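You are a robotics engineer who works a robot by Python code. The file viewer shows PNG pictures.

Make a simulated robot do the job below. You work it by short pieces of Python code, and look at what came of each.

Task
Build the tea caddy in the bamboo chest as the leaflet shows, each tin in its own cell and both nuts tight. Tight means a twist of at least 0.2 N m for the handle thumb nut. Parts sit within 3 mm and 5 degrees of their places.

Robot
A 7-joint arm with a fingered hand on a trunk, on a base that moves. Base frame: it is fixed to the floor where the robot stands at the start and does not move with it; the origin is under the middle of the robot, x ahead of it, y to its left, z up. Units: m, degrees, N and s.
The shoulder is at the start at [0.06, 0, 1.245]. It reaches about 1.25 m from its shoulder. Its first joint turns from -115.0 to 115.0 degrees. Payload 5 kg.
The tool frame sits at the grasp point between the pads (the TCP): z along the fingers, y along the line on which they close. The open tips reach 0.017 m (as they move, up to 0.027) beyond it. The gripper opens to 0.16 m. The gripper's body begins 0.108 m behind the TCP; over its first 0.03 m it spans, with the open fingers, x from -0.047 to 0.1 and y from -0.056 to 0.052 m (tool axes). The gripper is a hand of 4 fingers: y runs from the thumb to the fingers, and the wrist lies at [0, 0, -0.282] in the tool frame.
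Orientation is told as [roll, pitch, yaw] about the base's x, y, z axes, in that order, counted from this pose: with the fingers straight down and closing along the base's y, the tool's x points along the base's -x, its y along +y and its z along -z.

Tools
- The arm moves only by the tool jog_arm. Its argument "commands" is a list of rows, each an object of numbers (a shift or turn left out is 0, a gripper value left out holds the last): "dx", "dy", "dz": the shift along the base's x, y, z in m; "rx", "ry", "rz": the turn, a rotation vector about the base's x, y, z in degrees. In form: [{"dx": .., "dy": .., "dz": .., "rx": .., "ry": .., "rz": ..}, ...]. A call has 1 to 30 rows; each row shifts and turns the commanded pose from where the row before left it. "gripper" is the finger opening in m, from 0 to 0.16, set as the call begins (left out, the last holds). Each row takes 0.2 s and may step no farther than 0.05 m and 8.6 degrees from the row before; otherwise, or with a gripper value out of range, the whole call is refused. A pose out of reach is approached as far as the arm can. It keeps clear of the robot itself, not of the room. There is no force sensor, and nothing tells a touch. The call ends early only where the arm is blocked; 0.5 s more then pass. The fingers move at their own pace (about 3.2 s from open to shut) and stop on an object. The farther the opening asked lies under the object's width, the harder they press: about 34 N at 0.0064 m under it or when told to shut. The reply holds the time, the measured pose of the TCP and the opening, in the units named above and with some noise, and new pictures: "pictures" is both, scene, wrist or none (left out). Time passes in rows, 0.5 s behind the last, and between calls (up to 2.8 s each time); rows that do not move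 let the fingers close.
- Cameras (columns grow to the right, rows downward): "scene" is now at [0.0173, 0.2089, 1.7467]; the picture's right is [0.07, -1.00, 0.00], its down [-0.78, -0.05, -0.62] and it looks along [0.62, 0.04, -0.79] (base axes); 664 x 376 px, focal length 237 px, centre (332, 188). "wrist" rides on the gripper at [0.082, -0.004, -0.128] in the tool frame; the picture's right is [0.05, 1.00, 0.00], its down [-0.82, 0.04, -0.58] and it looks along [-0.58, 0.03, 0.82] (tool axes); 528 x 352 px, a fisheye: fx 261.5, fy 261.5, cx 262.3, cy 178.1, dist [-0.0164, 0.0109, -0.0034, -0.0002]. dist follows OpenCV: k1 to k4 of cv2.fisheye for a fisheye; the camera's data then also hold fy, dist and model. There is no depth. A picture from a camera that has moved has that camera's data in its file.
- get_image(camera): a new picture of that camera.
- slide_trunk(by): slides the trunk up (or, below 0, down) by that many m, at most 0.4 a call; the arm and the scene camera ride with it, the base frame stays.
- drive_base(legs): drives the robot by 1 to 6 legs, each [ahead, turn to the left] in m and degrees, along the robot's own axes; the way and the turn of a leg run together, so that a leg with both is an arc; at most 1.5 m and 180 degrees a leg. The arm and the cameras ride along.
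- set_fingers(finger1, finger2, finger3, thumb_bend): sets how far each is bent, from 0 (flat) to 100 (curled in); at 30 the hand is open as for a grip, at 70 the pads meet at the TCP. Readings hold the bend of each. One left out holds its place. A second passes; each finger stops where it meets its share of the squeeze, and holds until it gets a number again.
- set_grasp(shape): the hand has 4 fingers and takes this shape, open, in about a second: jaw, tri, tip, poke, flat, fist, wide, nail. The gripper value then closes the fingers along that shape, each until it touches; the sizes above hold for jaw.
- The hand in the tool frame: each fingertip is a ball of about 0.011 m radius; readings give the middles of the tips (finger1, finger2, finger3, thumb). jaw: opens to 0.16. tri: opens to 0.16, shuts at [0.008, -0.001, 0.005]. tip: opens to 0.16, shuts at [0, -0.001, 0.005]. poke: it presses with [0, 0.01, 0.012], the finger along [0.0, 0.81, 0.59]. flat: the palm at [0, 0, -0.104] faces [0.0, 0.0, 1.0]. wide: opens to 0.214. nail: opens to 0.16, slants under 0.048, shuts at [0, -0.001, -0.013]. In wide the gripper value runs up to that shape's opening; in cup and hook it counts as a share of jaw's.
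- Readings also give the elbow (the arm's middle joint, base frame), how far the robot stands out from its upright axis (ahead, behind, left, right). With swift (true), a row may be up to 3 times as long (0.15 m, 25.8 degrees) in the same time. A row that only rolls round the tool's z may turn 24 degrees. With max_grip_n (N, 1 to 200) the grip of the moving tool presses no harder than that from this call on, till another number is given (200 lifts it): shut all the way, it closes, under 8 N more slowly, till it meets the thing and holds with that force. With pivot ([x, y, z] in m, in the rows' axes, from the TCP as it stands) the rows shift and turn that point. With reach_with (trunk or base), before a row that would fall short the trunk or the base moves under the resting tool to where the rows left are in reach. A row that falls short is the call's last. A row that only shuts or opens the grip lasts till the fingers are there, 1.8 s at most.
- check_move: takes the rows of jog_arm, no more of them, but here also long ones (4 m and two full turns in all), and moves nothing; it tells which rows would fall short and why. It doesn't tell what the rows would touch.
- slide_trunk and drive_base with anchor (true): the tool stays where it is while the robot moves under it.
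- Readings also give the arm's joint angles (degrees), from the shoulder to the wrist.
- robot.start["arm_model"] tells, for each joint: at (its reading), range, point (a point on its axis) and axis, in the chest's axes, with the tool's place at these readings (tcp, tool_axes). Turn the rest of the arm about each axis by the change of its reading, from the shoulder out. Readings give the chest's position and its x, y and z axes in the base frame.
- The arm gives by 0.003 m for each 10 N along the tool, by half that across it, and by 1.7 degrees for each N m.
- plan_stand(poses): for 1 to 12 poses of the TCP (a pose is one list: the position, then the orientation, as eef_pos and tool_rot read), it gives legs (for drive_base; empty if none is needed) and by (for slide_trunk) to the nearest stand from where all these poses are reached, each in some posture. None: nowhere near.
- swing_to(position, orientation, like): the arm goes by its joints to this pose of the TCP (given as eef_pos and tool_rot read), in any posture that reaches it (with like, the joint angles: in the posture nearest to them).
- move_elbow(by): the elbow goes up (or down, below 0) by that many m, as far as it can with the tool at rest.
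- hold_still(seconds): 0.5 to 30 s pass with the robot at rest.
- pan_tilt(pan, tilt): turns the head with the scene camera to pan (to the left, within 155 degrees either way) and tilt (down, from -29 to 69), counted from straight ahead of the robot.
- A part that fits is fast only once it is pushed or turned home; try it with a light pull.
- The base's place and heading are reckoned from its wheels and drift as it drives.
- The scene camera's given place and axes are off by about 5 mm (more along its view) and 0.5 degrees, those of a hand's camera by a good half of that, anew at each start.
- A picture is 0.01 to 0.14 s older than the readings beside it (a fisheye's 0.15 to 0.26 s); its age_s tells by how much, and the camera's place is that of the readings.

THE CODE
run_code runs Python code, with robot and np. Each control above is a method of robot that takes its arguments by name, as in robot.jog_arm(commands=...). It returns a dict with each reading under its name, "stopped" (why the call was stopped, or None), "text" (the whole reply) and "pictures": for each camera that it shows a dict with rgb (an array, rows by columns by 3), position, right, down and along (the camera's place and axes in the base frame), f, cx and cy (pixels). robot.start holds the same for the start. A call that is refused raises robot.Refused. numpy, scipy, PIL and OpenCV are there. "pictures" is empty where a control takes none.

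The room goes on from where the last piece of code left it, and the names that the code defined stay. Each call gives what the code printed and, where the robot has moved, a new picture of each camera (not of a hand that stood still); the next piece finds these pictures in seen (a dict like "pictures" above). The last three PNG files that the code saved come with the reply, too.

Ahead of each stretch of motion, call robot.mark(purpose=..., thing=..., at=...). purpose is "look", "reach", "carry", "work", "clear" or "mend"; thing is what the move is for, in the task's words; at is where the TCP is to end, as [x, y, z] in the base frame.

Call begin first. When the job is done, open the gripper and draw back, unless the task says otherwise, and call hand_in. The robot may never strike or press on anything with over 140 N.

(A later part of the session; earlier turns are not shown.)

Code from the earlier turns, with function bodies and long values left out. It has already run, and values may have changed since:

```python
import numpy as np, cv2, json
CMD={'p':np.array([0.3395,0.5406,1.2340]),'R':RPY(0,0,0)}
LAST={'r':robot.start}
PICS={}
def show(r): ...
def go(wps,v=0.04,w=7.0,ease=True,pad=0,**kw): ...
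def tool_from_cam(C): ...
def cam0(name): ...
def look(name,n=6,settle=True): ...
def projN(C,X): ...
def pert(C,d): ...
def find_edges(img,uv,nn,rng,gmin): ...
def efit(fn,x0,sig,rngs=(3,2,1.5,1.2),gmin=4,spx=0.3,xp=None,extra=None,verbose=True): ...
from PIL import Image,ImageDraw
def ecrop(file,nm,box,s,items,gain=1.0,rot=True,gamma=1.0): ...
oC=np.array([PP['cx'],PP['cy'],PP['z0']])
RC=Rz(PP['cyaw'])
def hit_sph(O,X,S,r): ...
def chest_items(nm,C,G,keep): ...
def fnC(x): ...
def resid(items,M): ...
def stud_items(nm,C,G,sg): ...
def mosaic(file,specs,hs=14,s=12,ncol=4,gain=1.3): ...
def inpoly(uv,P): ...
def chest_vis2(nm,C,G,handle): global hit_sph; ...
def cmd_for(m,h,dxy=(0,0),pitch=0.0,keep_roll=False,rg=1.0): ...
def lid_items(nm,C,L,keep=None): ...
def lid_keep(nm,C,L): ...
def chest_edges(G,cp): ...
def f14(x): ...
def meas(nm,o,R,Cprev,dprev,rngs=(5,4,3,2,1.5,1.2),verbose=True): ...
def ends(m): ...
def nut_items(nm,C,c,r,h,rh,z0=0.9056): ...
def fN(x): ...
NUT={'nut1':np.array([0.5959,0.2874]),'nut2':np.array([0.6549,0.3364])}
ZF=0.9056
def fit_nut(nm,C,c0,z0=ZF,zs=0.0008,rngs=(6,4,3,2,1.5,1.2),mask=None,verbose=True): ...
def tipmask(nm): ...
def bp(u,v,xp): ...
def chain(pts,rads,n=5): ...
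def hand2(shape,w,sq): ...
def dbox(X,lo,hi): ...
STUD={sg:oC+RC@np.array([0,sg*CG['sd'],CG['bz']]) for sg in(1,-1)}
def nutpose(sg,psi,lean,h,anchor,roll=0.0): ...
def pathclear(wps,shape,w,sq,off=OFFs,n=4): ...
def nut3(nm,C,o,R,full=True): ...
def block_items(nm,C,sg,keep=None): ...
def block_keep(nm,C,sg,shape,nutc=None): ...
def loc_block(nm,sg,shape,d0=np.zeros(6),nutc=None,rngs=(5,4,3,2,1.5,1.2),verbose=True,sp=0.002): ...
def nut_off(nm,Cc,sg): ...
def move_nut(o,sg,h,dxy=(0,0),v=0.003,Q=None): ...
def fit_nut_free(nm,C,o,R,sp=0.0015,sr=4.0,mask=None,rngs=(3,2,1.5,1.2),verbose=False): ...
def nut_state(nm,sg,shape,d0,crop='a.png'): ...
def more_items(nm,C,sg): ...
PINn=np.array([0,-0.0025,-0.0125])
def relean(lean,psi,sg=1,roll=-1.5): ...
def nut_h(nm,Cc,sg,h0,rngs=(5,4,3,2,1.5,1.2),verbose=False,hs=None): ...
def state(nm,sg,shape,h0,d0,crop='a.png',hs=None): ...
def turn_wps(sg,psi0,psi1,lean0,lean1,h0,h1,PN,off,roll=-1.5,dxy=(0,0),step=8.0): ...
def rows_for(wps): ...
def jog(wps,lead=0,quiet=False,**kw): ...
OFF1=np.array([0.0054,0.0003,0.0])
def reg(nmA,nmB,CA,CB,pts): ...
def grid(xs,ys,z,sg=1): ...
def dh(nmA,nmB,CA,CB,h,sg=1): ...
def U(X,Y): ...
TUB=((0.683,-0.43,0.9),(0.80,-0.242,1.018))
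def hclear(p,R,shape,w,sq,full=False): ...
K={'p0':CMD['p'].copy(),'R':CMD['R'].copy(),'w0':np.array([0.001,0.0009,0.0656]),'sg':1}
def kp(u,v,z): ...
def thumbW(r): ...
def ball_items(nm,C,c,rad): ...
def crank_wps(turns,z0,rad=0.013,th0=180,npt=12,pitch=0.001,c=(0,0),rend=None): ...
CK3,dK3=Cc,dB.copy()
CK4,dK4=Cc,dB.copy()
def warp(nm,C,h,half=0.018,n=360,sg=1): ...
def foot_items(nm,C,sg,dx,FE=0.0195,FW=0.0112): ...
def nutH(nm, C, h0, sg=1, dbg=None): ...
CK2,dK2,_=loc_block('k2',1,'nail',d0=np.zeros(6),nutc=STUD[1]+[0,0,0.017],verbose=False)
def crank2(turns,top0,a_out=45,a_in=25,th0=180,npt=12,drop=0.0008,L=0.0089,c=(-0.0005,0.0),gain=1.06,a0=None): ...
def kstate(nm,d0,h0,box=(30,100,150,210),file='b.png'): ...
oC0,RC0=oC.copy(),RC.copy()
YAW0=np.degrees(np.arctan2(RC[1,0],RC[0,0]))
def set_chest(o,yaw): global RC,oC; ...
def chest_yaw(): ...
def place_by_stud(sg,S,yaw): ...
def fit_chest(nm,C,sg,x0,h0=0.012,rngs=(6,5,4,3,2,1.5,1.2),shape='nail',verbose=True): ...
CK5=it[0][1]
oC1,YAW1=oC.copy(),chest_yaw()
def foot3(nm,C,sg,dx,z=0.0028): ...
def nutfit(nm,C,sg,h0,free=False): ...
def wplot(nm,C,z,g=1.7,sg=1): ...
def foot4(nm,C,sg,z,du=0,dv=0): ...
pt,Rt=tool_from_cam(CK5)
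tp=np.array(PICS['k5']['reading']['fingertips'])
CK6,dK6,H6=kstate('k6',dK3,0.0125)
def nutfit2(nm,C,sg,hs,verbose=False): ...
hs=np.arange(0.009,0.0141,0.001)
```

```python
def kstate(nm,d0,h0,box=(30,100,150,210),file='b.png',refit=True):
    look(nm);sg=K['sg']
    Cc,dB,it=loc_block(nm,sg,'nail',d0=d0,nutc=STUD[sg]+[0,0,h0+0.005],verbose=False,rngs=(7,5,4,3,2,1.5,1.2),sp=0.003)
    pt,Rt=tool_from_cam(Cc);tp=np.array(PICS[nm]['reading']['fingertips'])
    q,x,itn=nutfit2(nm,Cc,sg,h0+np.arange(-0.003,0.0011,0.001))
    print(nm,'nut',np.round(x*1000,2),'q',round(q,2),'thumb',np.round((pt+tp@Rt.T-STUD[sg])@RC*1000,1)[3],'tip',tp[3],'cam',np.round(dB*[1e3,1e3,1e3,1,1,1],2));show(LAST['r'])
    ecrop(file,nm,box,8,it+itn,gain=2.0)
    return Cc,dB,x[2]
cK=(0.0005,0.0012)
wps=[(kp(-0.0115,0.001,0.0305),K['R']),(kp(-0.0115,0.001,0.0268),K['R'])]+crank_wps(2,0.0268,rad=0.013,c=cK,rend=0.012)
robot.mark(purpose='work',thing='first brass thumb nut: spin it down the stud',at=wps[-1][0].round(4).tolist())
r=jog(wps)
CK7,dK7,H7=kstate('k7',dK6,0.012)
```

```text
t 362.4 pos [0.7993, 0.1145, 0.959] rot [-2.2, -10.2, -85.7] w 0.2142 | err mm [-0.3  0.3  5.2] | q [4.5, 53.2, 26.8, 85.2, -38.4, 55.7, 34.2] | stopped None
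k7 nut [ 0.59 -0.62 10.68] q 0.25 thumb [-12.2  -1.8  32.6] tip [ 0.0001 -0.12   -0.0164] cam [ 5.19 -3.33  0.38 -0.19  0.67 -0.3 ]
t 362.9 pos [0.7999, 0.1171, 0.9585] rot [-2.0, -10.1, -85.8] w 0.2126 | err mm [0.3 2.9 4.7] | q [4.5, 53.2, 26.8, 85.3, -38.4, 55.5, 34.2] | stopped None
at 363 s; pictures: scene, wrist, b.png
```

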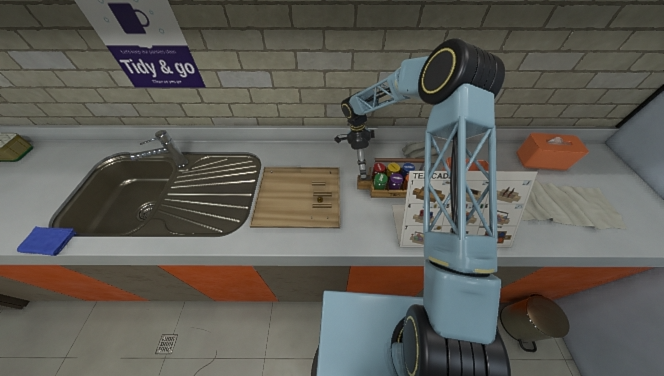

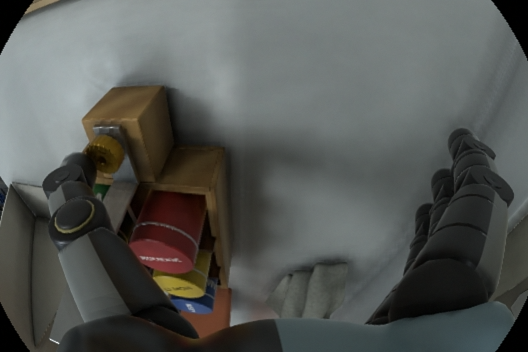

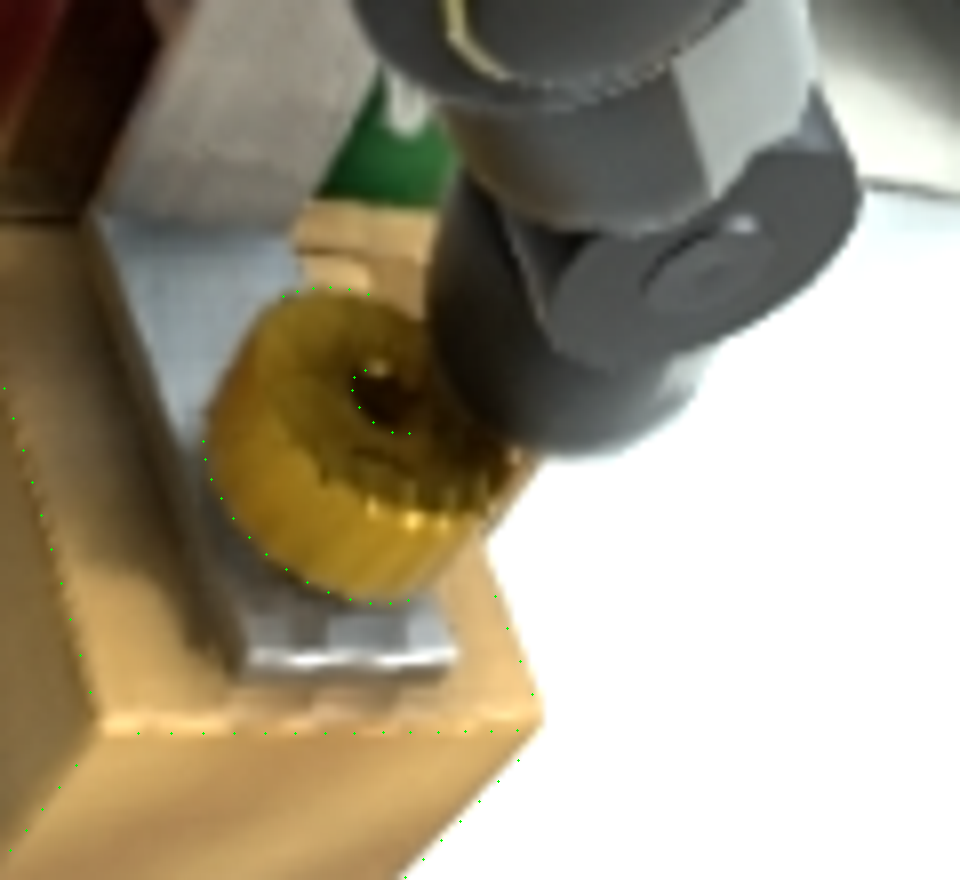

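```python
zc=0.0248
wps=crank_wps(3,zc,rad=0.0135,c=cK,npt=10,pitch=0.0007,rend=0.0125);zc-=0.0021
robot.mark(purpose='work',thing='first brass thumb nut: spin it down the stud',at=wps[-1][0].round(4).tolist())
r=jog(wps)
CK8,dK8,H8=kstate('k8',dK7,H7)
```

```text
t 369.4 pos [0.7994, 0.1131, 0.9557] rot [-2.7, -10.1, -85.1] w 0.2134 | err mm [ 0.3 -1.1  4. ] | q [5.1, 53.8, 27.4, 85.0, -38.8, 56.1, 33.5] | stopped None
k8 nut [ 0.46 -0.48  9.03] q 0.39 thumb [-15.   -2.6  29.8] tip [ 0.0007 -0.1212 -0.0176] cam [ 6.2  -2.49  0.75  0.06  0.84 -0.18]
t 369.9 pos [0.7978, 0.1161, 0.954] rot [-2.1, -10.1, -85.6] w 0.2138 | err mm [-1.3  1.9  2.3] | q [4.8, 53.5, 27.2, 85.7, -39.2, 55.1, 34.6] | stopped None
at 370 s; pictures: scene, wrist, b.png
```

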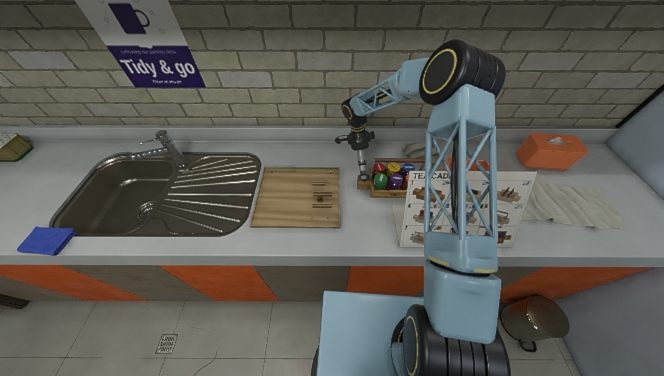

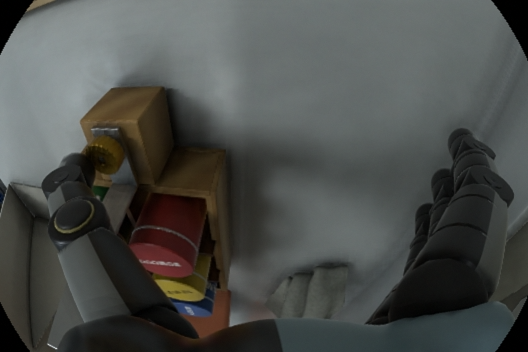

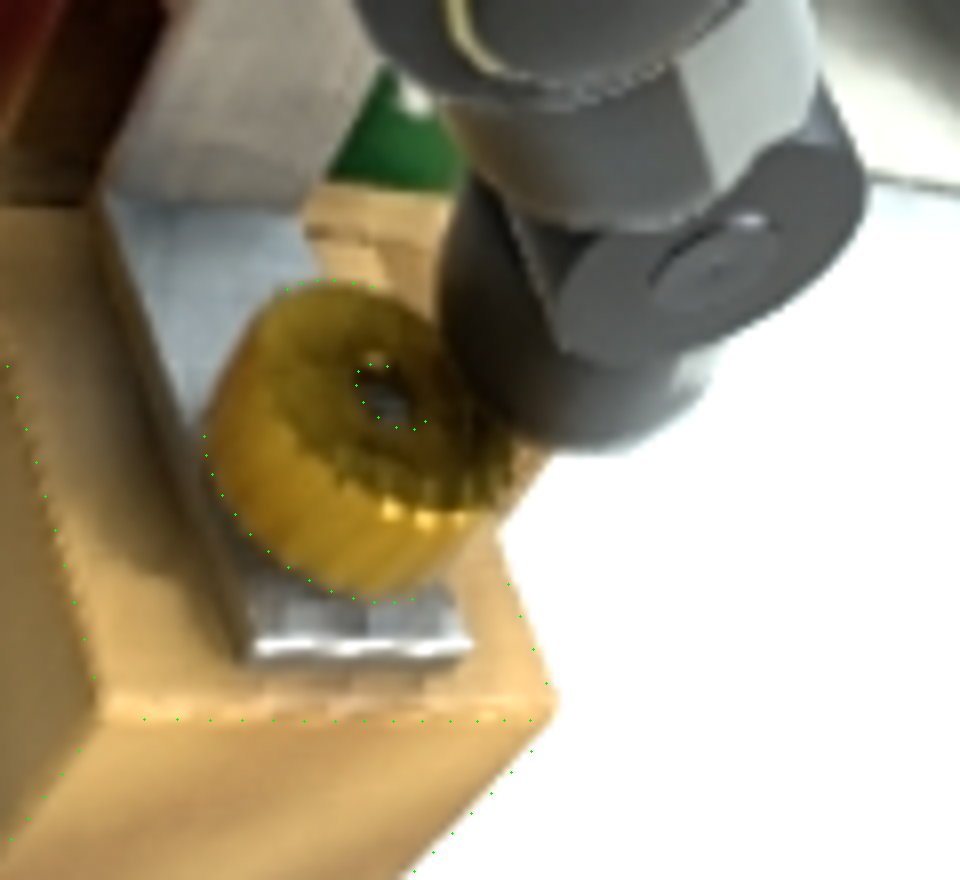

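```python
cK=(0.0017,0.0012)
wps=crank_wps(3,zc,rad=0.0135,c=cK,npt=10,pitch=0.00055,rend=0.012);zc-=0.00165
robot.mark(purpose='work',thing='first brass thumb nut: spin it down the stud',at=wps[-1][0].round(4).tolist())
r=jog(wps)
CK9,dK9,H9=kstate('k9',dK8,H8)
```

```text
t 376.3 pos [0.8012, 0.114, 0.9539] rot [-3.5, -9.9, -85.2] w 0.2133 | err mm [ 0.4 -0.3  3.9] | q [4.7, 54.3, 27.2, 83.9, -38.1, 57.1, 32.9] | stopped None
k9 nut [ 0.58 -0.64  9.22] q 0.34 thumb [-8.4 -4.4 30. ] tip [ 0.0004 -0.1183 -0.0146] cam [ 6.05 -2.48  1.64  0.01  0.81 -0.26]
t 376.8 pos [0.8012, 0.1144, 0.9548] rot [-3.4, -9.8, -85.1] w 0.2135 | err mm [0.4 0.1 4.8] | q [4.8, 54.3, 27.2, 83.9, -38.1, 56.9, 32.8] | stopped None
at 377 s; pictures: scene, wrist, b.png
```

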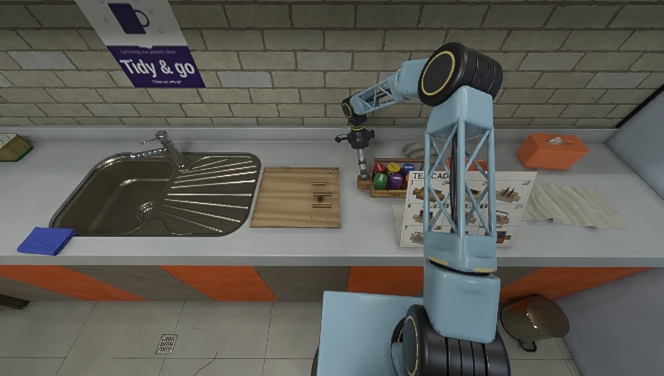

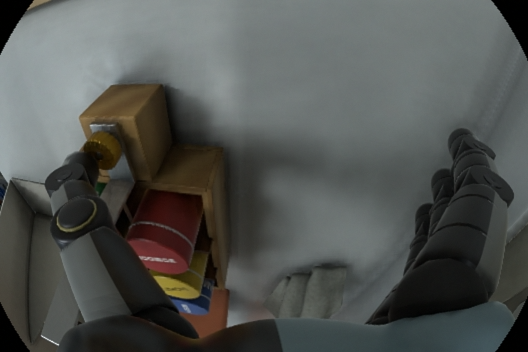

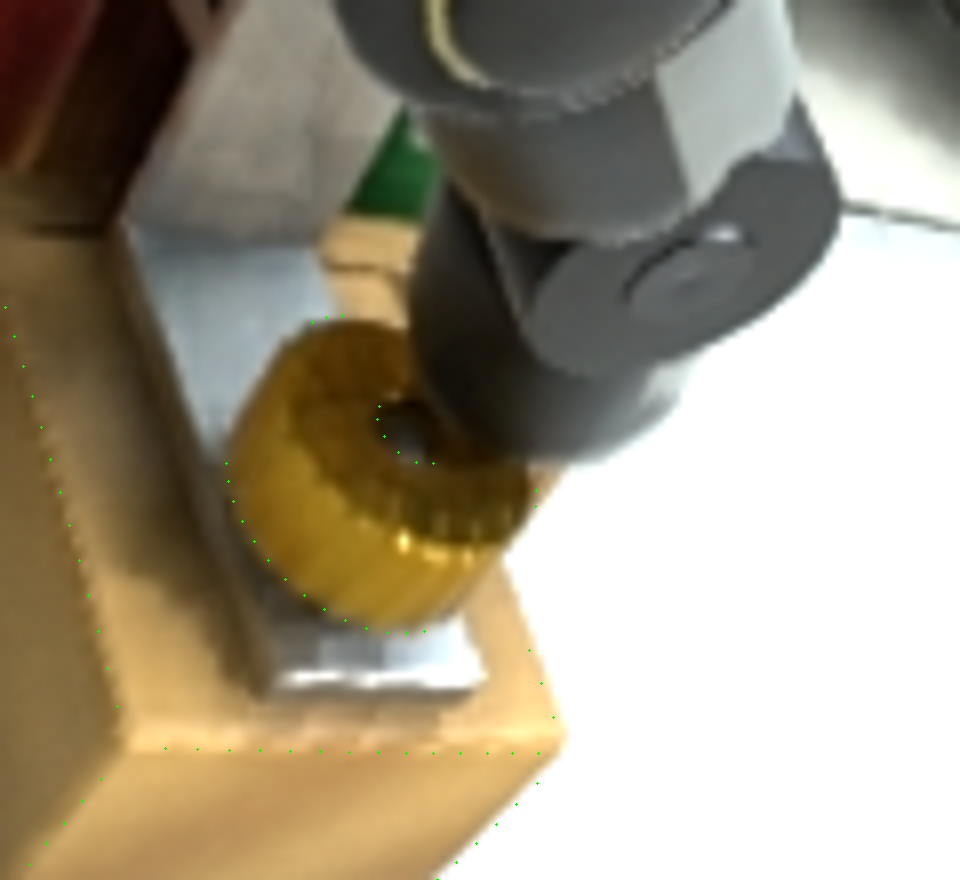

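```python
cK=(0.001,0.0012);zc+=0.0017
wps=[(kp(-0.0145,0.003,zc),K['R'])]+crank_wps(2,zc,rad=0.0152,c=cK,npt=14,pitch=0.0006,rend=0.014);zc-=0.0012
robot.mark(purpose='work',thing='first brass thumb nut: spin it down the stud',at=wps[-1][0].round(4).tolist())
r=jog(wps)
CK10,dK10,H10=kstate('k10',dK9,H9)
```

```text
t 383.0 pos [0.7999, 0.1154, 0.9487] rot [0.0, -10.2, -86.7] w 0.214 | err mm [ 1.8  1.2 -1.8] | q [4.2, 53.0, 26.1, 87.3, -40.1, 52.3, 36.9] | stopped None
k10 nut [-0.93  0.96 10.48] q 1.1 thumb [-20.2 -10.8  10.4] tip [ 0.0009 -0.1197 -0.0161] cam [ -1.08 -12.53  -9.36  -0.7    0.42  -0.32]
t 383.5 pos [0.7987, 0.1171, 0.9487] rot [-0.1, -10.2, -86.6] w 0.214 | err mm [ 0.6  2.9 -1.8] | q [4.3, 53.0, 26.2, 87.3, -40.1, 52.3, 36.9] | stopped None
at 384 s; pictures: scene, wrist, b.png
```

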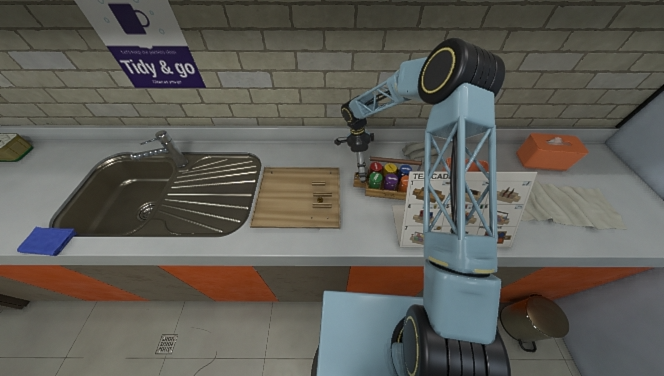

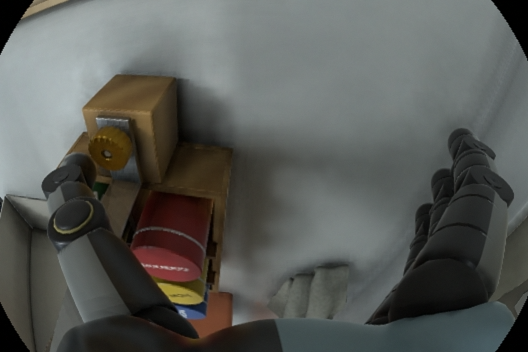

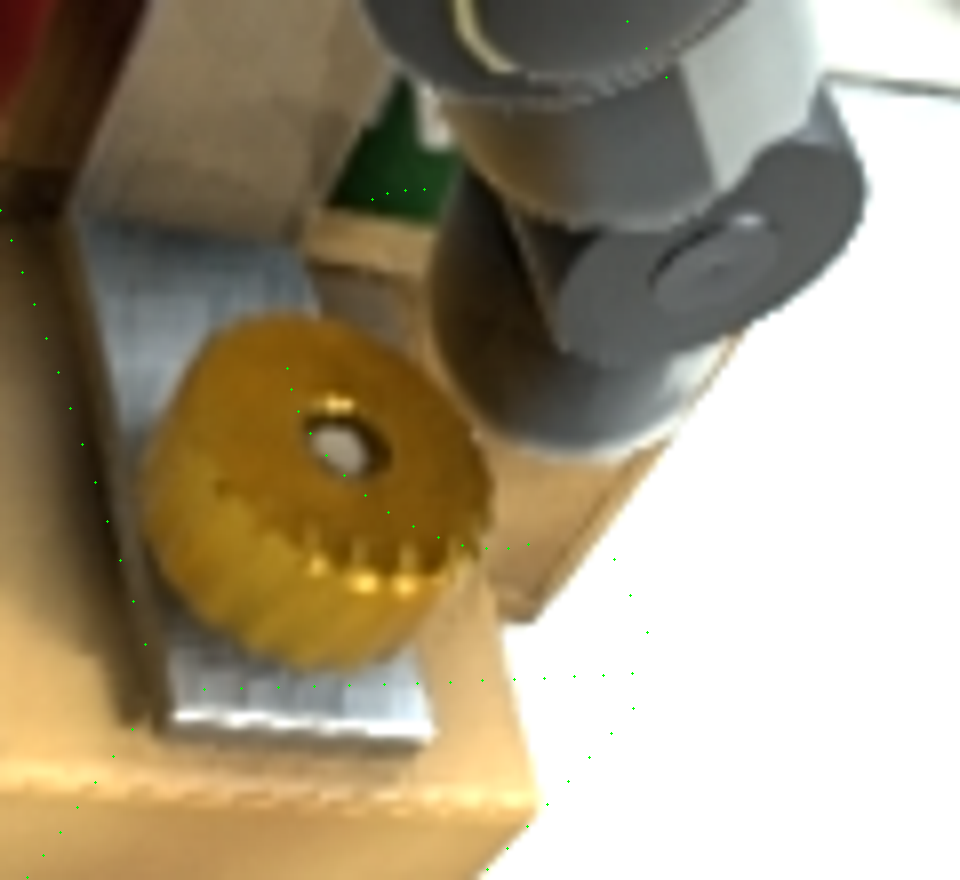

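```python
set_chest(oC1,YAW1)
Cm=pert(cam0('k10'),(dK6+dK7+dK8+dK9)/4)
best=None
for x0 in([0.010,0.014,-3],[0.008,0.012,-2],[0.012,0.016,-4]):
    set_chest(oC1,YAW1);it,x=fit_chest('k10',Cm,1,x0,h0=0.009,rngs=(8,6,5,4,3,2,1.5,1.2))
CK10=it[0][1];oC2,YAW2=oC.copy(),chest_yaw()
q,xn,itn=nutfit2('k10',CK10,1,np.arange(0.005,0.0111,0.001));print(q,xn*1000)
ecrop('a.png','k10',(60,60,260,290),5,it+more_items('k10',CK10,1)+itn,gain=1.6)
ecrop('b.png','k10',(70,105,150,185),12,itn+foot4('k10',CK10,1,0.005,-0.0005),gain=1.6)
pt,Rt=tool_from_cam(CK10);tp=np.array(PICS['k10']['reading']['fingertips']);print(np.round((pt+tp@Rt.T-STUD[1])@RC*1000,1),pt-CMD['p'])
```

```text
k10/te 14/14 -0.35~0.72 | k10/be 14/14 0.19~0.12 | k10/t+ 14/14 -0.29~0.56 | k10/v+ 12/12 -0.67~0.24 | k10/b+ 12/12 -0.63~0.26 | k10/wb+ 10/12 -0.29~0.30 | k10/wv+ 9/10 0.12~0.53 | k10/r+ 14/14 0.38~0.41 | k10/t- 4/4 0.75~0.10 | k10/v- 12/12 0.25~0.13 | k10/wv- 2/2 -0.30~0.00
shift [14.22 15.32 -6.29 -1.17 -0.15 -0.19] oC [ 0.7067 -0.0132  0.9011] yaw -3.46
k10/te 14/14 -0.47~0.70 | k10/be 14/14 0.25~0.12 | k10/t+ 14/14 -0.28~0.56 | k10/v+ 12/12 -0.62~0.23 | k10/b+ 12/12 -0.66~0.26 | k10/wb+ 10/12 -0.33~0.29 | k10/wv+ 9/10 0.09~0.52 | k10/r+ 14/14 0.42~0.40 | k10/t- 4/4 0.69~0.11 | k10/v- 12/12 0.20~0.11
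shift [14.25 15.15 -6.22 -1.23 -0.2  -0.22] oC [ 0.7068 -0.0133  0.9011] yaw -3.4
k10/te 14/14 -0.35~0.72 | k10/be 14/14 0.16~0.12 | k10/t+ 14/14 -0.29~0.57 | k10/v+ 12/12 -0.69~0.24 | k10/b+ 12/12 -0.64~0.26 | k10/wb+ 10/12 -0.27~0.30 | k10/wv+ 9/10 0.13~0.53 | k10/r+ 14/14 0.35~0.41 | k10/t- 4/4 0.72~0.10 | k10/v- 12/12 0.29~0.13 | k10/wv- 4/4 -0.23~0.04
shift [14.27 15.35 -6.32 -1.23 -0.16 -0.2 ] oC [ 0.7066 -0.0131  0.9011] yaw -3.49
0.42662432529509353 [ 0.3933 -0.321   8.7326]
[[207.6  38.1   7.8]
 [210.6   8.8  12.9]
 [214.6 -20.9  17.6]
 [-26.2 -18.2  18.6]] [ 0.0093 -0.0021 -0.0016]
at 384 s; pictures: a.png, b.png
```

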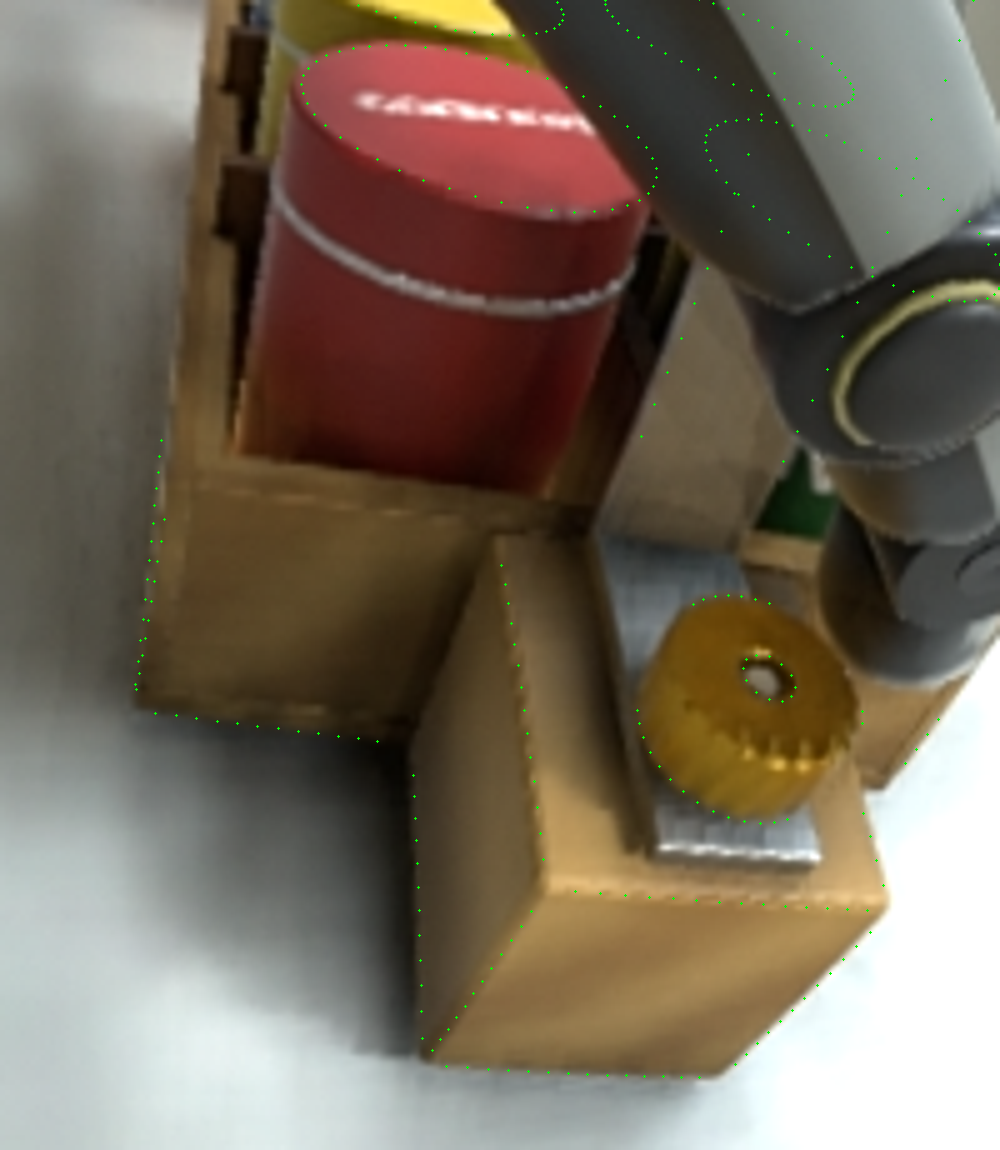

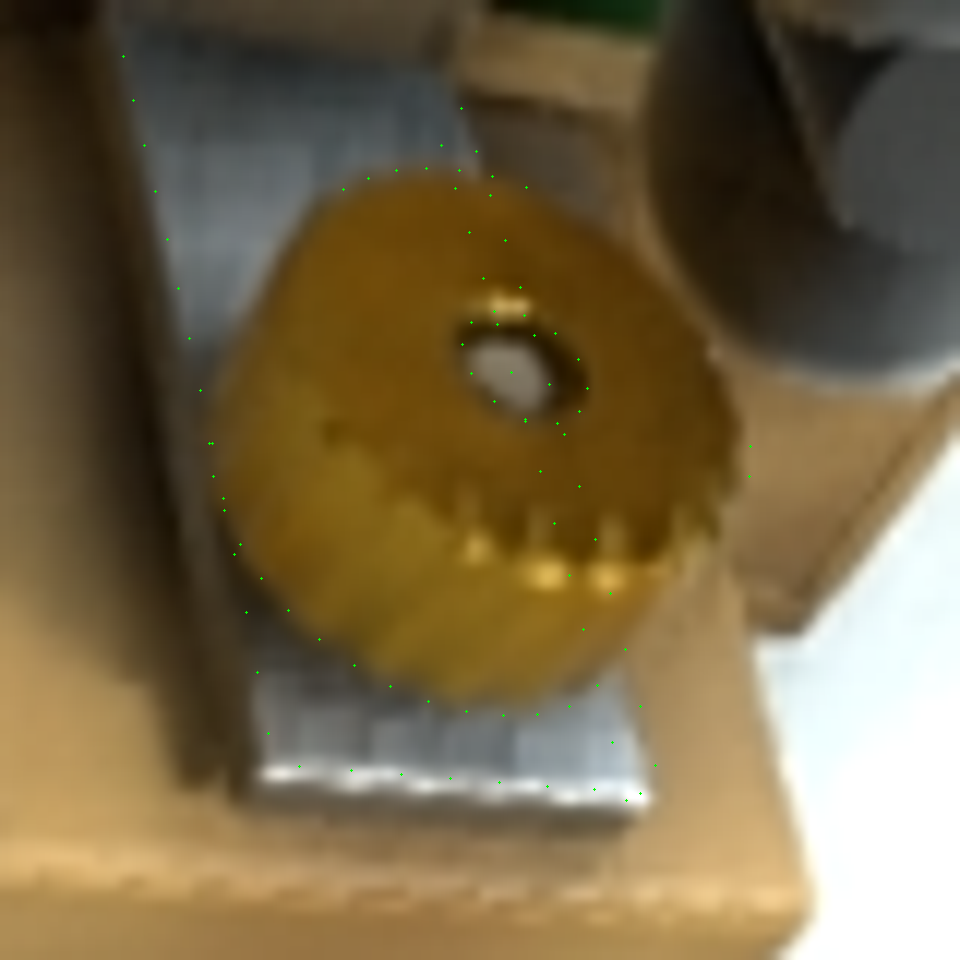

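```python
N1=np.r_[NUT['nut1'][:2],0.912];print(NUT,ZF)
L=[]
for nm,P in PICS.items():
    if 'dist' not in P or P.get('model')!='fisheye': continue
    try: C=cam0(nm)
    except Exception as e: continue
    d=N1-C['position'];uv=projN(C,N1)[0]
    if 8<uv[0]<520 and 8<uv[1]<320 and np.hypot(uv[0]-262,uv[1]-178)<280:
        L.append((nm,round(np.linalg.norm(d),3),round(np.degrees(np.arcsin(-d[2]/np.linalg.norm(d)))),round(np.degrees(np.arctan2(-d[1],-d[0]))),uv.round().astype(int).tolist()))
for l in L: print(l)
print(list(PICS.keys())[:40])
```

```text
{'nut1': array([0.5959, 0.2874]), 'nut2': array([0.6549, 0.3364])} 0.9056
('W0', np.float64(0.611), 47, 144, [149, 179])
('tray1', np.float64(0.387), 66, 175, [247, 155])
('chest1', np.float64(0.477), 46, -126, [411, 160])
('leaf1', np.float64(0.606), 33, -120, [464, 181])
('leaf2', np.float64(0.719), 26, -112, [509, 177])
('ld1', np.float64(0.311), 62, 57, [188, 121])
('ld2', np.float64(0.233), 55, 68, [147, 169])
('ld3', np.float64(0.213), 51, 66, [137, 189])
('ld4', np.float64(0.27), 60, 67, [153, 146])
('A1', np.float64(0.217), 66, 87, [217, 128])
('A2', np.float64(0.193), 63, 86, [215, 142])
('A3', np.float64(0.43), 34, -55, [27, 195])
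('A4', np.float64(0.425), 32, -56, [20, 193])
('A5', np.float64(0.422), 33, -55, [24, 194])
('A6', np.float64(0.415), 31, -55, [20, 200])
('A7', np.float64(0.41), 30, -55, [16, 204])
('A9', np.float64(0.422), 32, -55, [24, 195])
('B1', np.float64(0.214), 78, 154, [295, 82])
('B1b', np.float64(0.215), 78, 154, [296, 83])
('B2', np.float64(0.186), 76, 156, [304, 85])
('B3', np.float64(0.365), 41, -61, [52, 171])
('B4', np.float64(0.361), 41, -61, [46, 173])
('B5', np.float64(0.353), 40, -61, [37, 175])
('B6', np.float64(0.348), 39, -60, [34, 179])
('B7', np.float64(0.338), 37, -61, [26, 185])
('red1', np.float64(0.248), 68, 128, [346, 72])
('red2', np.float64(0.218), 65, 129, [359, 80])
('yellow1', np.float64(0.325), 45, 99, [347, 204])
('yellow2', np.float64(0.304), 41, 99, [354, 221])
('yellow1b', np.float64(0.326), 45, 99, [349, 203])
('blue1', np.float64(0.374), 38, 61, [427, 191])
('blue2', np.float64(0.353), 34, 61, [438, 205])
('green1', np.float64(0.353), 41, 77, [456, 139])
('green2', np.float64(0.334), 37, 76, [470, 152])
('green3', np.float64(0.398), 42, -61, [140, 208])
('green4', np.float64(0.356), 34, -60, [124, 242])
('green5', np.float64(0.381), 39, -59, [135, 218])
('purple3', np.float64(0.451), 36, -67, [153, 245])
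('purple4', np.float64(0.415), 28, -67, [143, 279])
('purple5', np.float64(0.436), 34, -67, [150, 255])
('orange1', np.float64(0.27), 59, 39, [383, 96])
('orange2', np.float64(0.246), 55, 39, [396, 107])
('orange3', np.float64(0.498), 32, -70, [139, 258])
('orange4', np.float64(0.467), 25, -69, [128, 288])
('orange4b', np.float64(0.467), 25, -69, [128, 288])
('orange5', np.float64(0.491), 31, -69, [136, 263])
('h1', np.float64(0.365), 50, 68, [124, 220])
('h2', np.float64(0.34), 45, 66, [111, 240])
('h3', np.float64(0.34), 45, 66, [111, 240])
('h4', np.float64(0.418), 55, 67, [123, 189])
('h5', np.float64(0.418), 55, 67, [123, 189])
('h6', np.float64(0.389), 69, 51, [129, 123])
('h7', np.float64(0.389), 69, 51, [129, 123])
('h8', np.float64(0.363), 60, 62, [132, 116])
('h9', np.float64(0.342), 26, 75, [132, 134])
('h10', np.float64(0.342), 25, 76, [134, 136])
('h11', np.float64(0.277), 65, 62, [102, 278])
('h12', np.float64(0.275), 65, 62, [101, 282])
('h13', np.float64(0.302), 67, 62, [106, 271])
('n2', np.float64(0.139), 60, 148, [184, 41])
('n3', np.float64(0.126), 57, 146, [175, 50])
('n4', np.float64(0.129), 57, 148, [177, 55])
('n5', np.float64(0.129), 57, 148, [177, 55])
('n6', np.float64(0.141), 60, 147, [182, 40])
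('n7', np.float64(0.153), 70, 130, [188, 37])
('n8', np.float64(0.123), 67, 131, [174, 49])
('n9', np.float64(0.12), 65, 132, [169, 56])
('n10', np.float64(0.12), 66, 132, [166, 55])
('n11', np.float64(0.14), 69, 131, [180, 43])
['S0', 'W0', 'tray1', 'chest1', 'leaf1', 'leaf2', 'S1', 'ld1', 'S2', 'ld2', 'ld3', 'ld4', 'ld5', 'ld6', 'ld7', 'ld8', 'ld9', 'ld10', 'ld11', 'A1', 'A2', 'A3', 'A4', 'A5', 'A6', 'A7', 'A8', 'A9', 'B1', 'S3', 'B1b', 'B2', 'B3', 'B4', 'B5', 'B6', 'B7', 'red1', 'red2', 'red3']
at 384 s; pictures: none, as the robot has not moved
```

```python
ims=[]
for nm in('h9','h10','blue2','green2','yellow2','ld3','purple4','orange4'):
    C=cam0(nm)
    for k in('nut1','nut2'):
        uv=projN(C,np.r_[NUT[k][:2],0.912])[0];u,v=int(round(uv[0])),int(round(uv[1]))
        I=Image.fromarray(np.clip(np.asarray(PICS[nm]['rgb'])*1.6,0,255).astype(np.uint8)).crop((u-22,v-22,u+22,v+22)).resize((308,308),Image.BICUBIC).rotate(180);ImageDraw.Draw(I).text((3,3),nm+k,fill=(255,0,0));ims.append(np.array(I))
Image.fromarray(np.vstack([np.hstack(ims[i:i+4]) for i in range(0,16,4)])).save('a.png')
for nm,f in(('leaf2','b.png'),):
    Image.fromarray(np.clip(np.asarray(PICS[nm]['rgb'])*1.2,0,255).astype(np.uint8)).resize((1584,1056),Image.BICUBIC).rotate(180).save(f)
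```

```text
at 384 s; pictures: a.png, b.png
```

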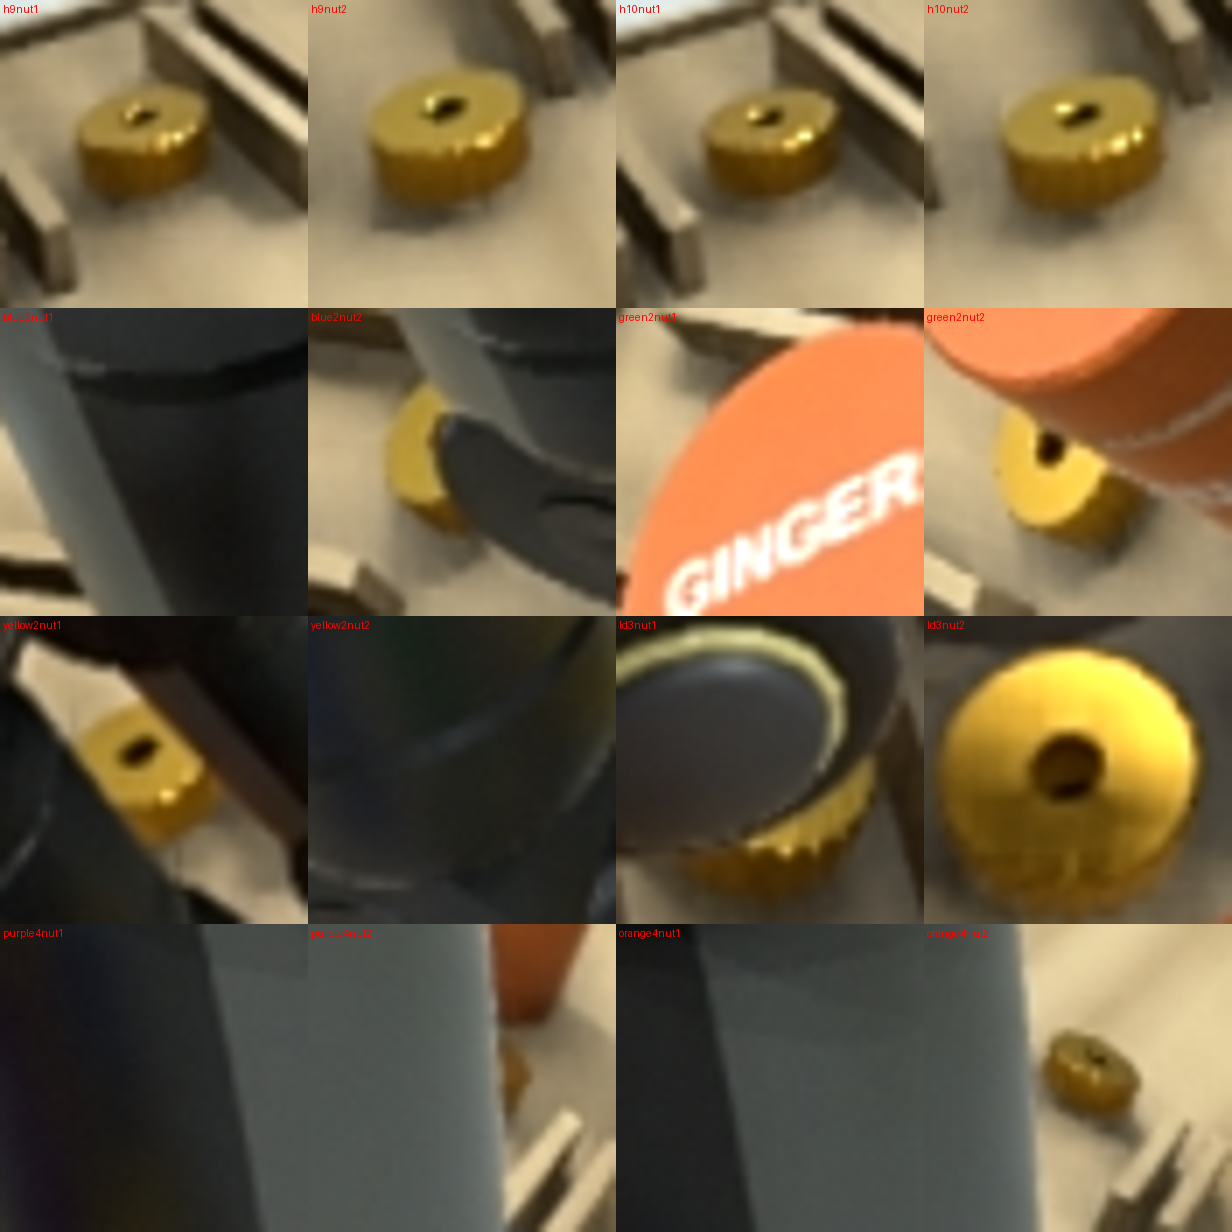

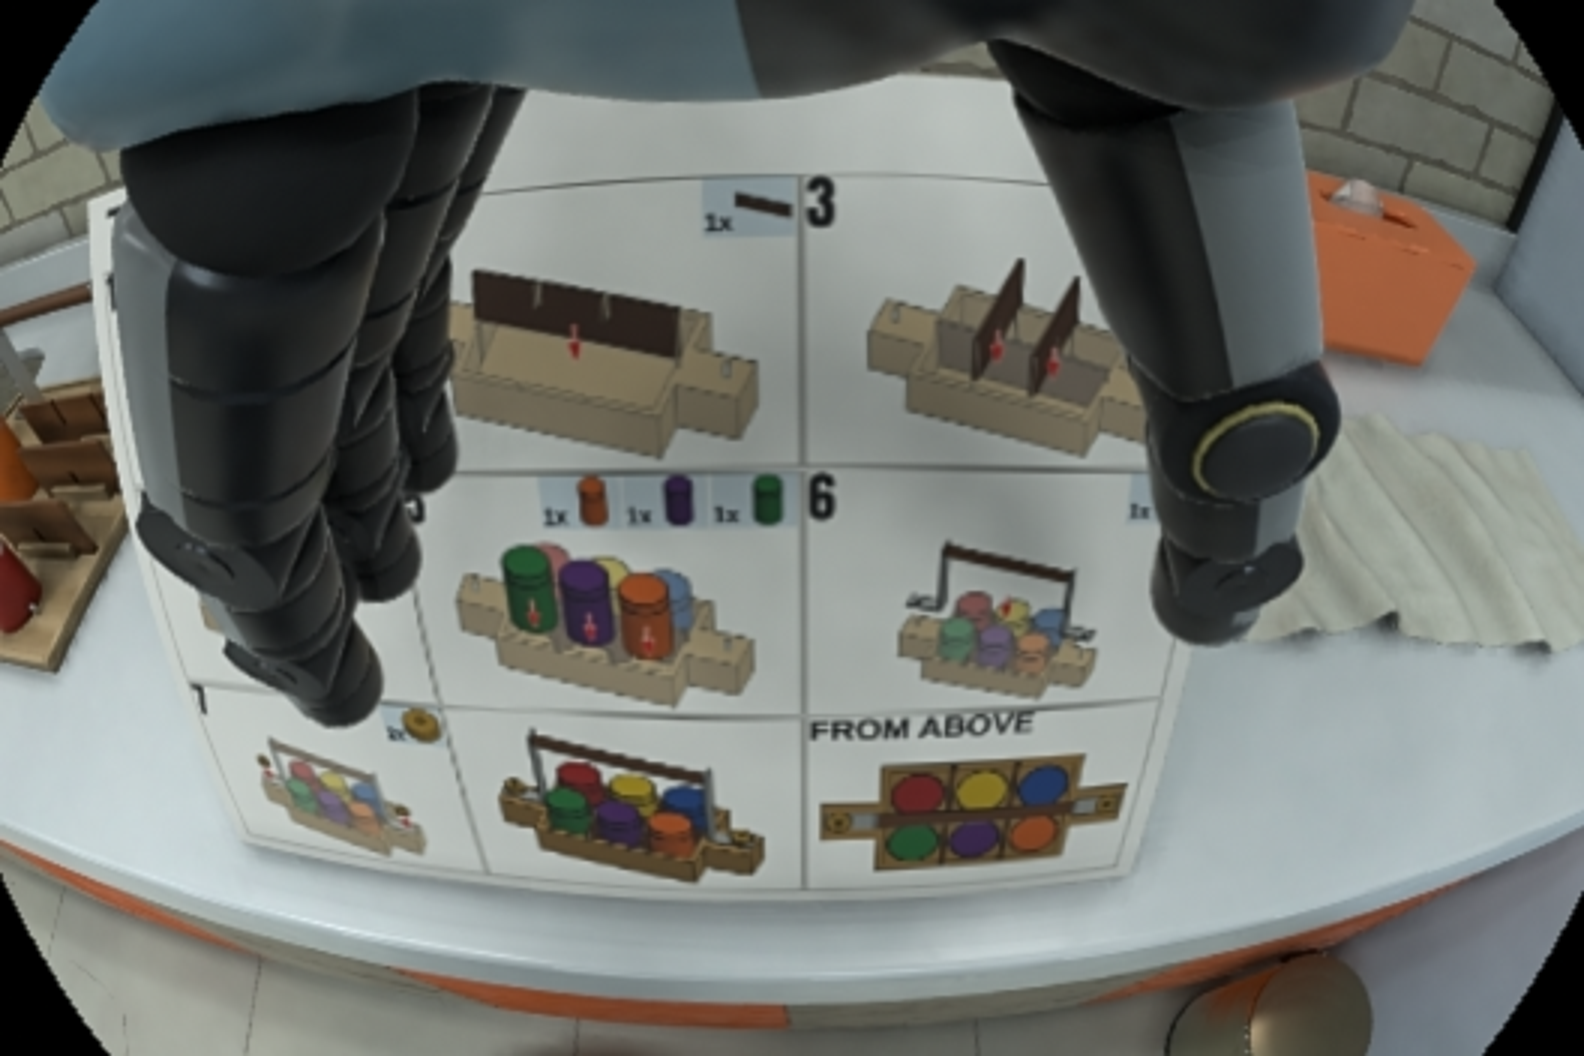

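```python
for key,names in(('nut1',('tray1','ld1','A1','A2','B1','B2','red1','red2','h1','h2','h4','h8','h9','h10','h11','h13','n2','n3','n6','n7','n9','n11','orange1','orange2')),('nut2',('tray1','ld1','ld2','ld3','A1','A2','B1','B2','h9','h10','h11','n1','n2','n7','orange4','orange3'))):
    A=[];b=[];out=[]
    for nm in names:
        C=cam0(nm);N=np.r_[NUT[key][:2],ZF];uv=projN(C,N+[0,0,0.01])[0]
        im=np.asarray(PICS[nm]['rgb'],float);u,v=int(uv[0]),int(uv[1]);R_=int(0.024/np.linalg.norm(N-C['position'])*261)+3
        if not(R_<u<528-R_ and R_<v<352-R_): continue
        best=None;dv=(N-C['position'])[:2]/(C['position'][2]-N[2])
        for dz in(0,0.002,0.004):
            try: x,it=fit_nut(nm,C,NUT[key][:2]+dv*dz,zs=1e-5,verbose=False,rngs=(3,2,1.5,1.2))
            except Exception as e: continue
            q=[]
            for _,C_,X,T,l in it:
                p_=projN(C_,X);d=projN(C_,X+1e-4*T)-p_;d/=np.linalg.norm(d,axis=1)[:,None];nn=np.stack([-d[:,1],d[:,0]],1);e,ok=find_edges(im,p_,nn,1.2,4);q+=list(np.where(ok,np.minimum(np.abs(((p_-e)*nn).sum(1)),1.2),1.2))
            if best is None or np.mean(q)<best[0]: best=(np.mean(q),x)
        q,x=best;out.append((nm,round(q,2),np.round(x[:2]*1000,1).tolist(),np.round(dv,2).tolist()))
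        if q<0.45: A+=[[1,0,dv[0]],[0,1,dv[1]]];b+=[x[0],x[1]]
    for o in out: print(key,o)
    s=np.linalg.lstsq(np.array(A),np.array(b),rcond=None)[0];print(key,'xy, extra height',s,np.round((np.array(A)@s-b)*1000,1))
```

```text
nut1 ('tray1', np.float64(0.93), [598.6, 289.2], [0.44, -0.04])
nut1 ('ld1', np.float64(0.27), [596.3, 287.2], [-0.28, -0.43])
nut1 ('A1', np.float64(0.51), [596.5, 287.6], [-0.02, -0.44])
nut1 ('A2', np.float64(0.6), [596.6, 287.3], [-0.03, -0.5])
nut1 ('B1', np.float64(0.88), [597.0, 288.6], [0.19, -0.09])
nut1 ('B2', np.float64(0.57), [597.1, 288.1], [0.22, -0.1])
nut1 ('red1', np.float64(0.41), [596.8, 289.5], [0.24, -0.31])
nut1 ('red2', np.float64(0.43), [596.6, 289.4], [0.28, -0.35])
nut1 ('h1', np.float64(0.94), [596.1, 288.1], [-0.31, -0.77])
nut1 ('h2', np.float64(1.12), [602.5, 291.8], [-0.39, -0.9])
nut1 ('h4', np.float64(0.81), [595.2, 287.7], [-0.27, -0.62])
nut1 ('h8', np.float64(0.19), [595.0, 287.5], [-0.27, -0.49])
nut1 ('h9', np.float64(0.36), [595.7, 280.9], [-0.51, -1.94])
nut1 ('h10', np.float64(0.22), [593.6, 282.4], [-0.51, -1.98])
nut1 ('h11', np.float64(0.98), [595.5, 288.1], [-0.21, -0.39])
nut1 ('h13', np.float64(0.6), [595.0, 288.2], [-0.2, -0.36])
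nut1 ('n3', np.float64(0.47), [600.3, 288.0], [0.5, -0.33])
nut1 ('n9', np.float64(0.54), [598.7, 287.9], [0.29, -0.32])
nut1 ('orange1', np.float64(0.3), [594.4, 290.7], [-0.46, -0.38])
nut1 ('orange2', np.float64(0.14), [592.9, 288.0], [-0.53, -0.43])
nut1 xy, extra height [0.5963 0.2904 0.0044] [-1.2  1.3  0.5 -0.4  0.8 -0.5  0.1  0.7 -1.6  1.   0.5 -0.6 -0.1 -1.9  1.   0.5]
nut2 ('tray1', np.float64(0.74), [659.2, 330.5], [0.61, 0.1])
nut2 ('ld1', np.float64(0.16), [655.2, 336.3], [-0.07, -0.26])
nut2 ('ld2', np.float64(0.25), [655.3, 336.9], [0.05, -0.37])
nut2 ('ld3', np.float64(0.42), [655.5, 337.8], [0.03, -0.44])
nut2 ('A1', np.float64(0.39), [655.7, 337.3], [0.26, -0.2])
nut2 ('A2', np.float64(0.53), [656.4, 337.5], [0.3, -0.22])
nut2 ('B1', np.float64(0.91), [654.0, 337.0], [0.46, 0.13])
nut2 ('B2', np.float64(0.34), [656.6, 337.0], [0.54, 0.16])
nut2 ('h9', np.float64(0.25), [655.3, 330.0], [-0.13, -1.62])
nut2 ('h10', np.float64(0.23), [653.1, 331.8], [-0.12, -1.66])
nut2 ('h11', np.float64(0.97), [654.4, 337.0], [0.02, -0.2])
nut2 ('n1', np.float64(0.38), [659.6, 337.5], [0.67, 0.14])
nut2 ('n2', np.float64(0.36), [660.1, 337.2], [0.92, 0.1])
nut2 ('n7', np.float64(0.94), [656.2, 335.6], [0.62, 0.06])
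nut2 ('orange4', np.float64(0.54), [656.7, 345.7], [-0.44, 2.17])
nut2 ('orange3', np.float64(1.09), [654.6, 354.4], [-0.32, 1.65])
nut2 xy, extra height [0.6553 0.3376 0.0041] [-0.2  0.3  0.2 -0.7 -0.1 -1.9  0.6 -0.5  0.9  1.3 -0.5  1.   1.7 -0.9 -1.6  0.7 -1.   0.8]
at 384 s; pictures: none, as the robot has not moved
```

```python
set_chest(oC2+np.array([-0.0018,0.0029,0]),YAW2);oC3,YAW3=oC.copy(),chest_yaw();print(STUD,YAW3)
for psi,lean in((30,22),(15,16),(0,14),(-15,18),(-28,22)):
    p,R=nutpose(-1,psi,lean,0.016,PINn);print('right',psi,lean,hclear(p,R,'nail',0.033,False),hclear(p,R,'nail',0.033,False,True)['leaf'])
for psi,lean in((38,22),(30,22),(15,22),(0,22),(-15,22),(-30,22)):
    p,R=nutpose(1,psi,lean,0.016,PINn);print('left',psi,lean,hclear(p,R,'nail',0.033,False),hclear(p,R,'nail',0.02,True))
```

```text
{1: array([0.7133, 0.1283, 0.9472]), -1: array([ 0.6964, -0.1488,  0.9472])} -3.4945659274156537
right 30 22 [('block', 4), ('foot', 6), ('upright', 14)] 101
right 15 16 [('block', 4), ('upright', 8), ('foot', 8)] 90
right 0 14 [('block', 4), ('upright', 6), ('foot', 8)] 76
right -15 18 [('block', 4), ('foot', 8), ('tub', 8)] 57
right -28 22 [('tub', -12), ('block', 4), ('foot', 6)] 34
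left 38 22 [('block', 4), ('foot', 5), ('tins', 6)] [('foot', 2), ('block', 4), ('tins', 9)]
left 30 22 [('block', 4), ('foot', 6), ('upright', 12)] [('foot', 3), ('block', 4), ('upright', 13)]
left 15 22 [('block', 4), ('foot', 8), ('upright', 19)] [('foot', 4), ('block', 4), ('upright', 18)]
left 0 22 [('block', 4), ('foot', 8), ('bar', 24)] [('foot', 4), ('block', 4), ('upright', 24)]
left -15 22 [('block', 4), ('foot', 8), ('upright', 21)] [('foot', 4), ('block', 4), ('chest', 19)]
left -30 22 [('block', 4), ('foot', 6), ('upright', 14)] [('foot', 2), ('block', 4), ('chest', 6)]
at 384 s; pictures: none, as the robot has not moved
```

```python
p1=CMD['p']+RC@np.array([-0.002,0.004,0.022]);p2=CMD['p']+RC@np.array([-0.012,0.016,0.052])
pa,Ra=nutpose(1,10,18,0.058,PINn);pb,Rb=nutpose(1,22,22,0.040,PINn);pc,Rc=nutpose(1,24,22,0.026,PINn,-1.0)
robot.mark(purpose='reach',thing='first brass thumb nut: pinch to tighten',at=(pc-OFF1).round(4).tolist())
go([(p1,K['R']),(p2,K['R'])],v=0.016)
r=robot.set_grasp(shape='nail');show(r);print(r['fingertips'])
wps=[(pa-OFF1,Ra),(pb-OFF1,Rb)]
print(pathclear(wps,'nail',0.16,False,off=OFF1),pathclear(wps,'nail',0.09,False,off=OFF1),pathclear(wps+[(pc-OFF1,Rc)],'nail',0.036,False,off=OFF1))
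```

```text
t 385.0 pos [0.7883, 0.1335, 1.0026] rot [-0.1, -10.2, -86.6] w 0.214 | err mm [1.2 2.6 0.1] | q [4.4, 48.7, 28.3, 88.4, -38.3, 55.7, 36.9] | stopped None
t 385.9 pos [0.7882, 0.1335, 1.0024] rot [-0.1, -10.2, -86.6] w 0.1595 | err mm [ 1.1  2.6 -0.1] | q [4.4, 48.7, 28.3, 88.4, -38.3, 55.8, 36.8] | stopped None
[[0.0303, 0.1223, -0.0124], [0.0007, 0.0923, 0.0059], [-0.03, 0.125, -0.0156], [-0.0006, -0.0934, 0.0029]]
[('upright', 24), ('tins', 27)] [('upright', 19), ('tins', 18)] [('upright', 19), ('upright', 16), ('block', 13)]
at 386 s; pictures: scene, wrist
```

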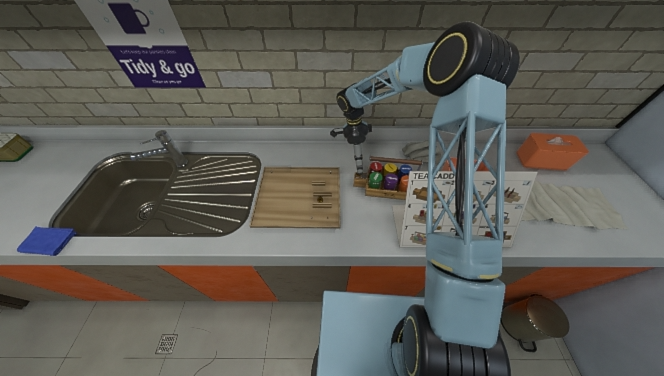

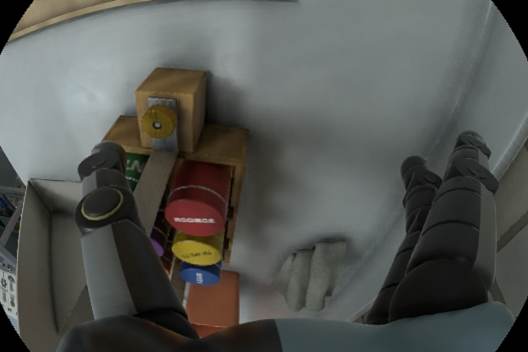

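```python
look('m0',settle=False)
r=go([(pa-OFF1,Ra),(pb-OFF1,Rb),(pc-OFF1,Rc)],v=0.0095,w=4,gripper=0.036)
look('m1');print(LAST['r']['fingertips'])
Cc,dB,x,W=state('m1',1,'nail',0.009,np.array([0.002,0,0,0,0,0]),hs=[0.008,0.009,0.010])
print(np.round(W*1000,1))
```

```text
t 389.1 pos [0.7139, 0.1282, 0.9605] rot [0.7, -22.1, -69.3] w 0.0368 | err mm [ 1.8  3.6 -1.1] | q [-3.9, 44.3, 21.5, 105.1, -55.3, 47.0, 42.9] | stopped None
[[0.03, 0.1242, -0.0136], [0.0003, 0.0276, -0.012], [-0.0298, 0.1231, -0.0129], [-0.0003, -0.031, -0.0139]]
m1 nut [0.22 0.1  8.1 ] q 0.64 pinch mid [ 3.   1.6 24.2] tips z [23.3 25.1] cam [ 3.43  0.99 -1.46 -0.68  0.4  -0.36]
[[ 29.8  13.5  23.3]
 [-23.7 -10.3  25.1]]
at 390 s; pictures: scene, wrist, a.png
```

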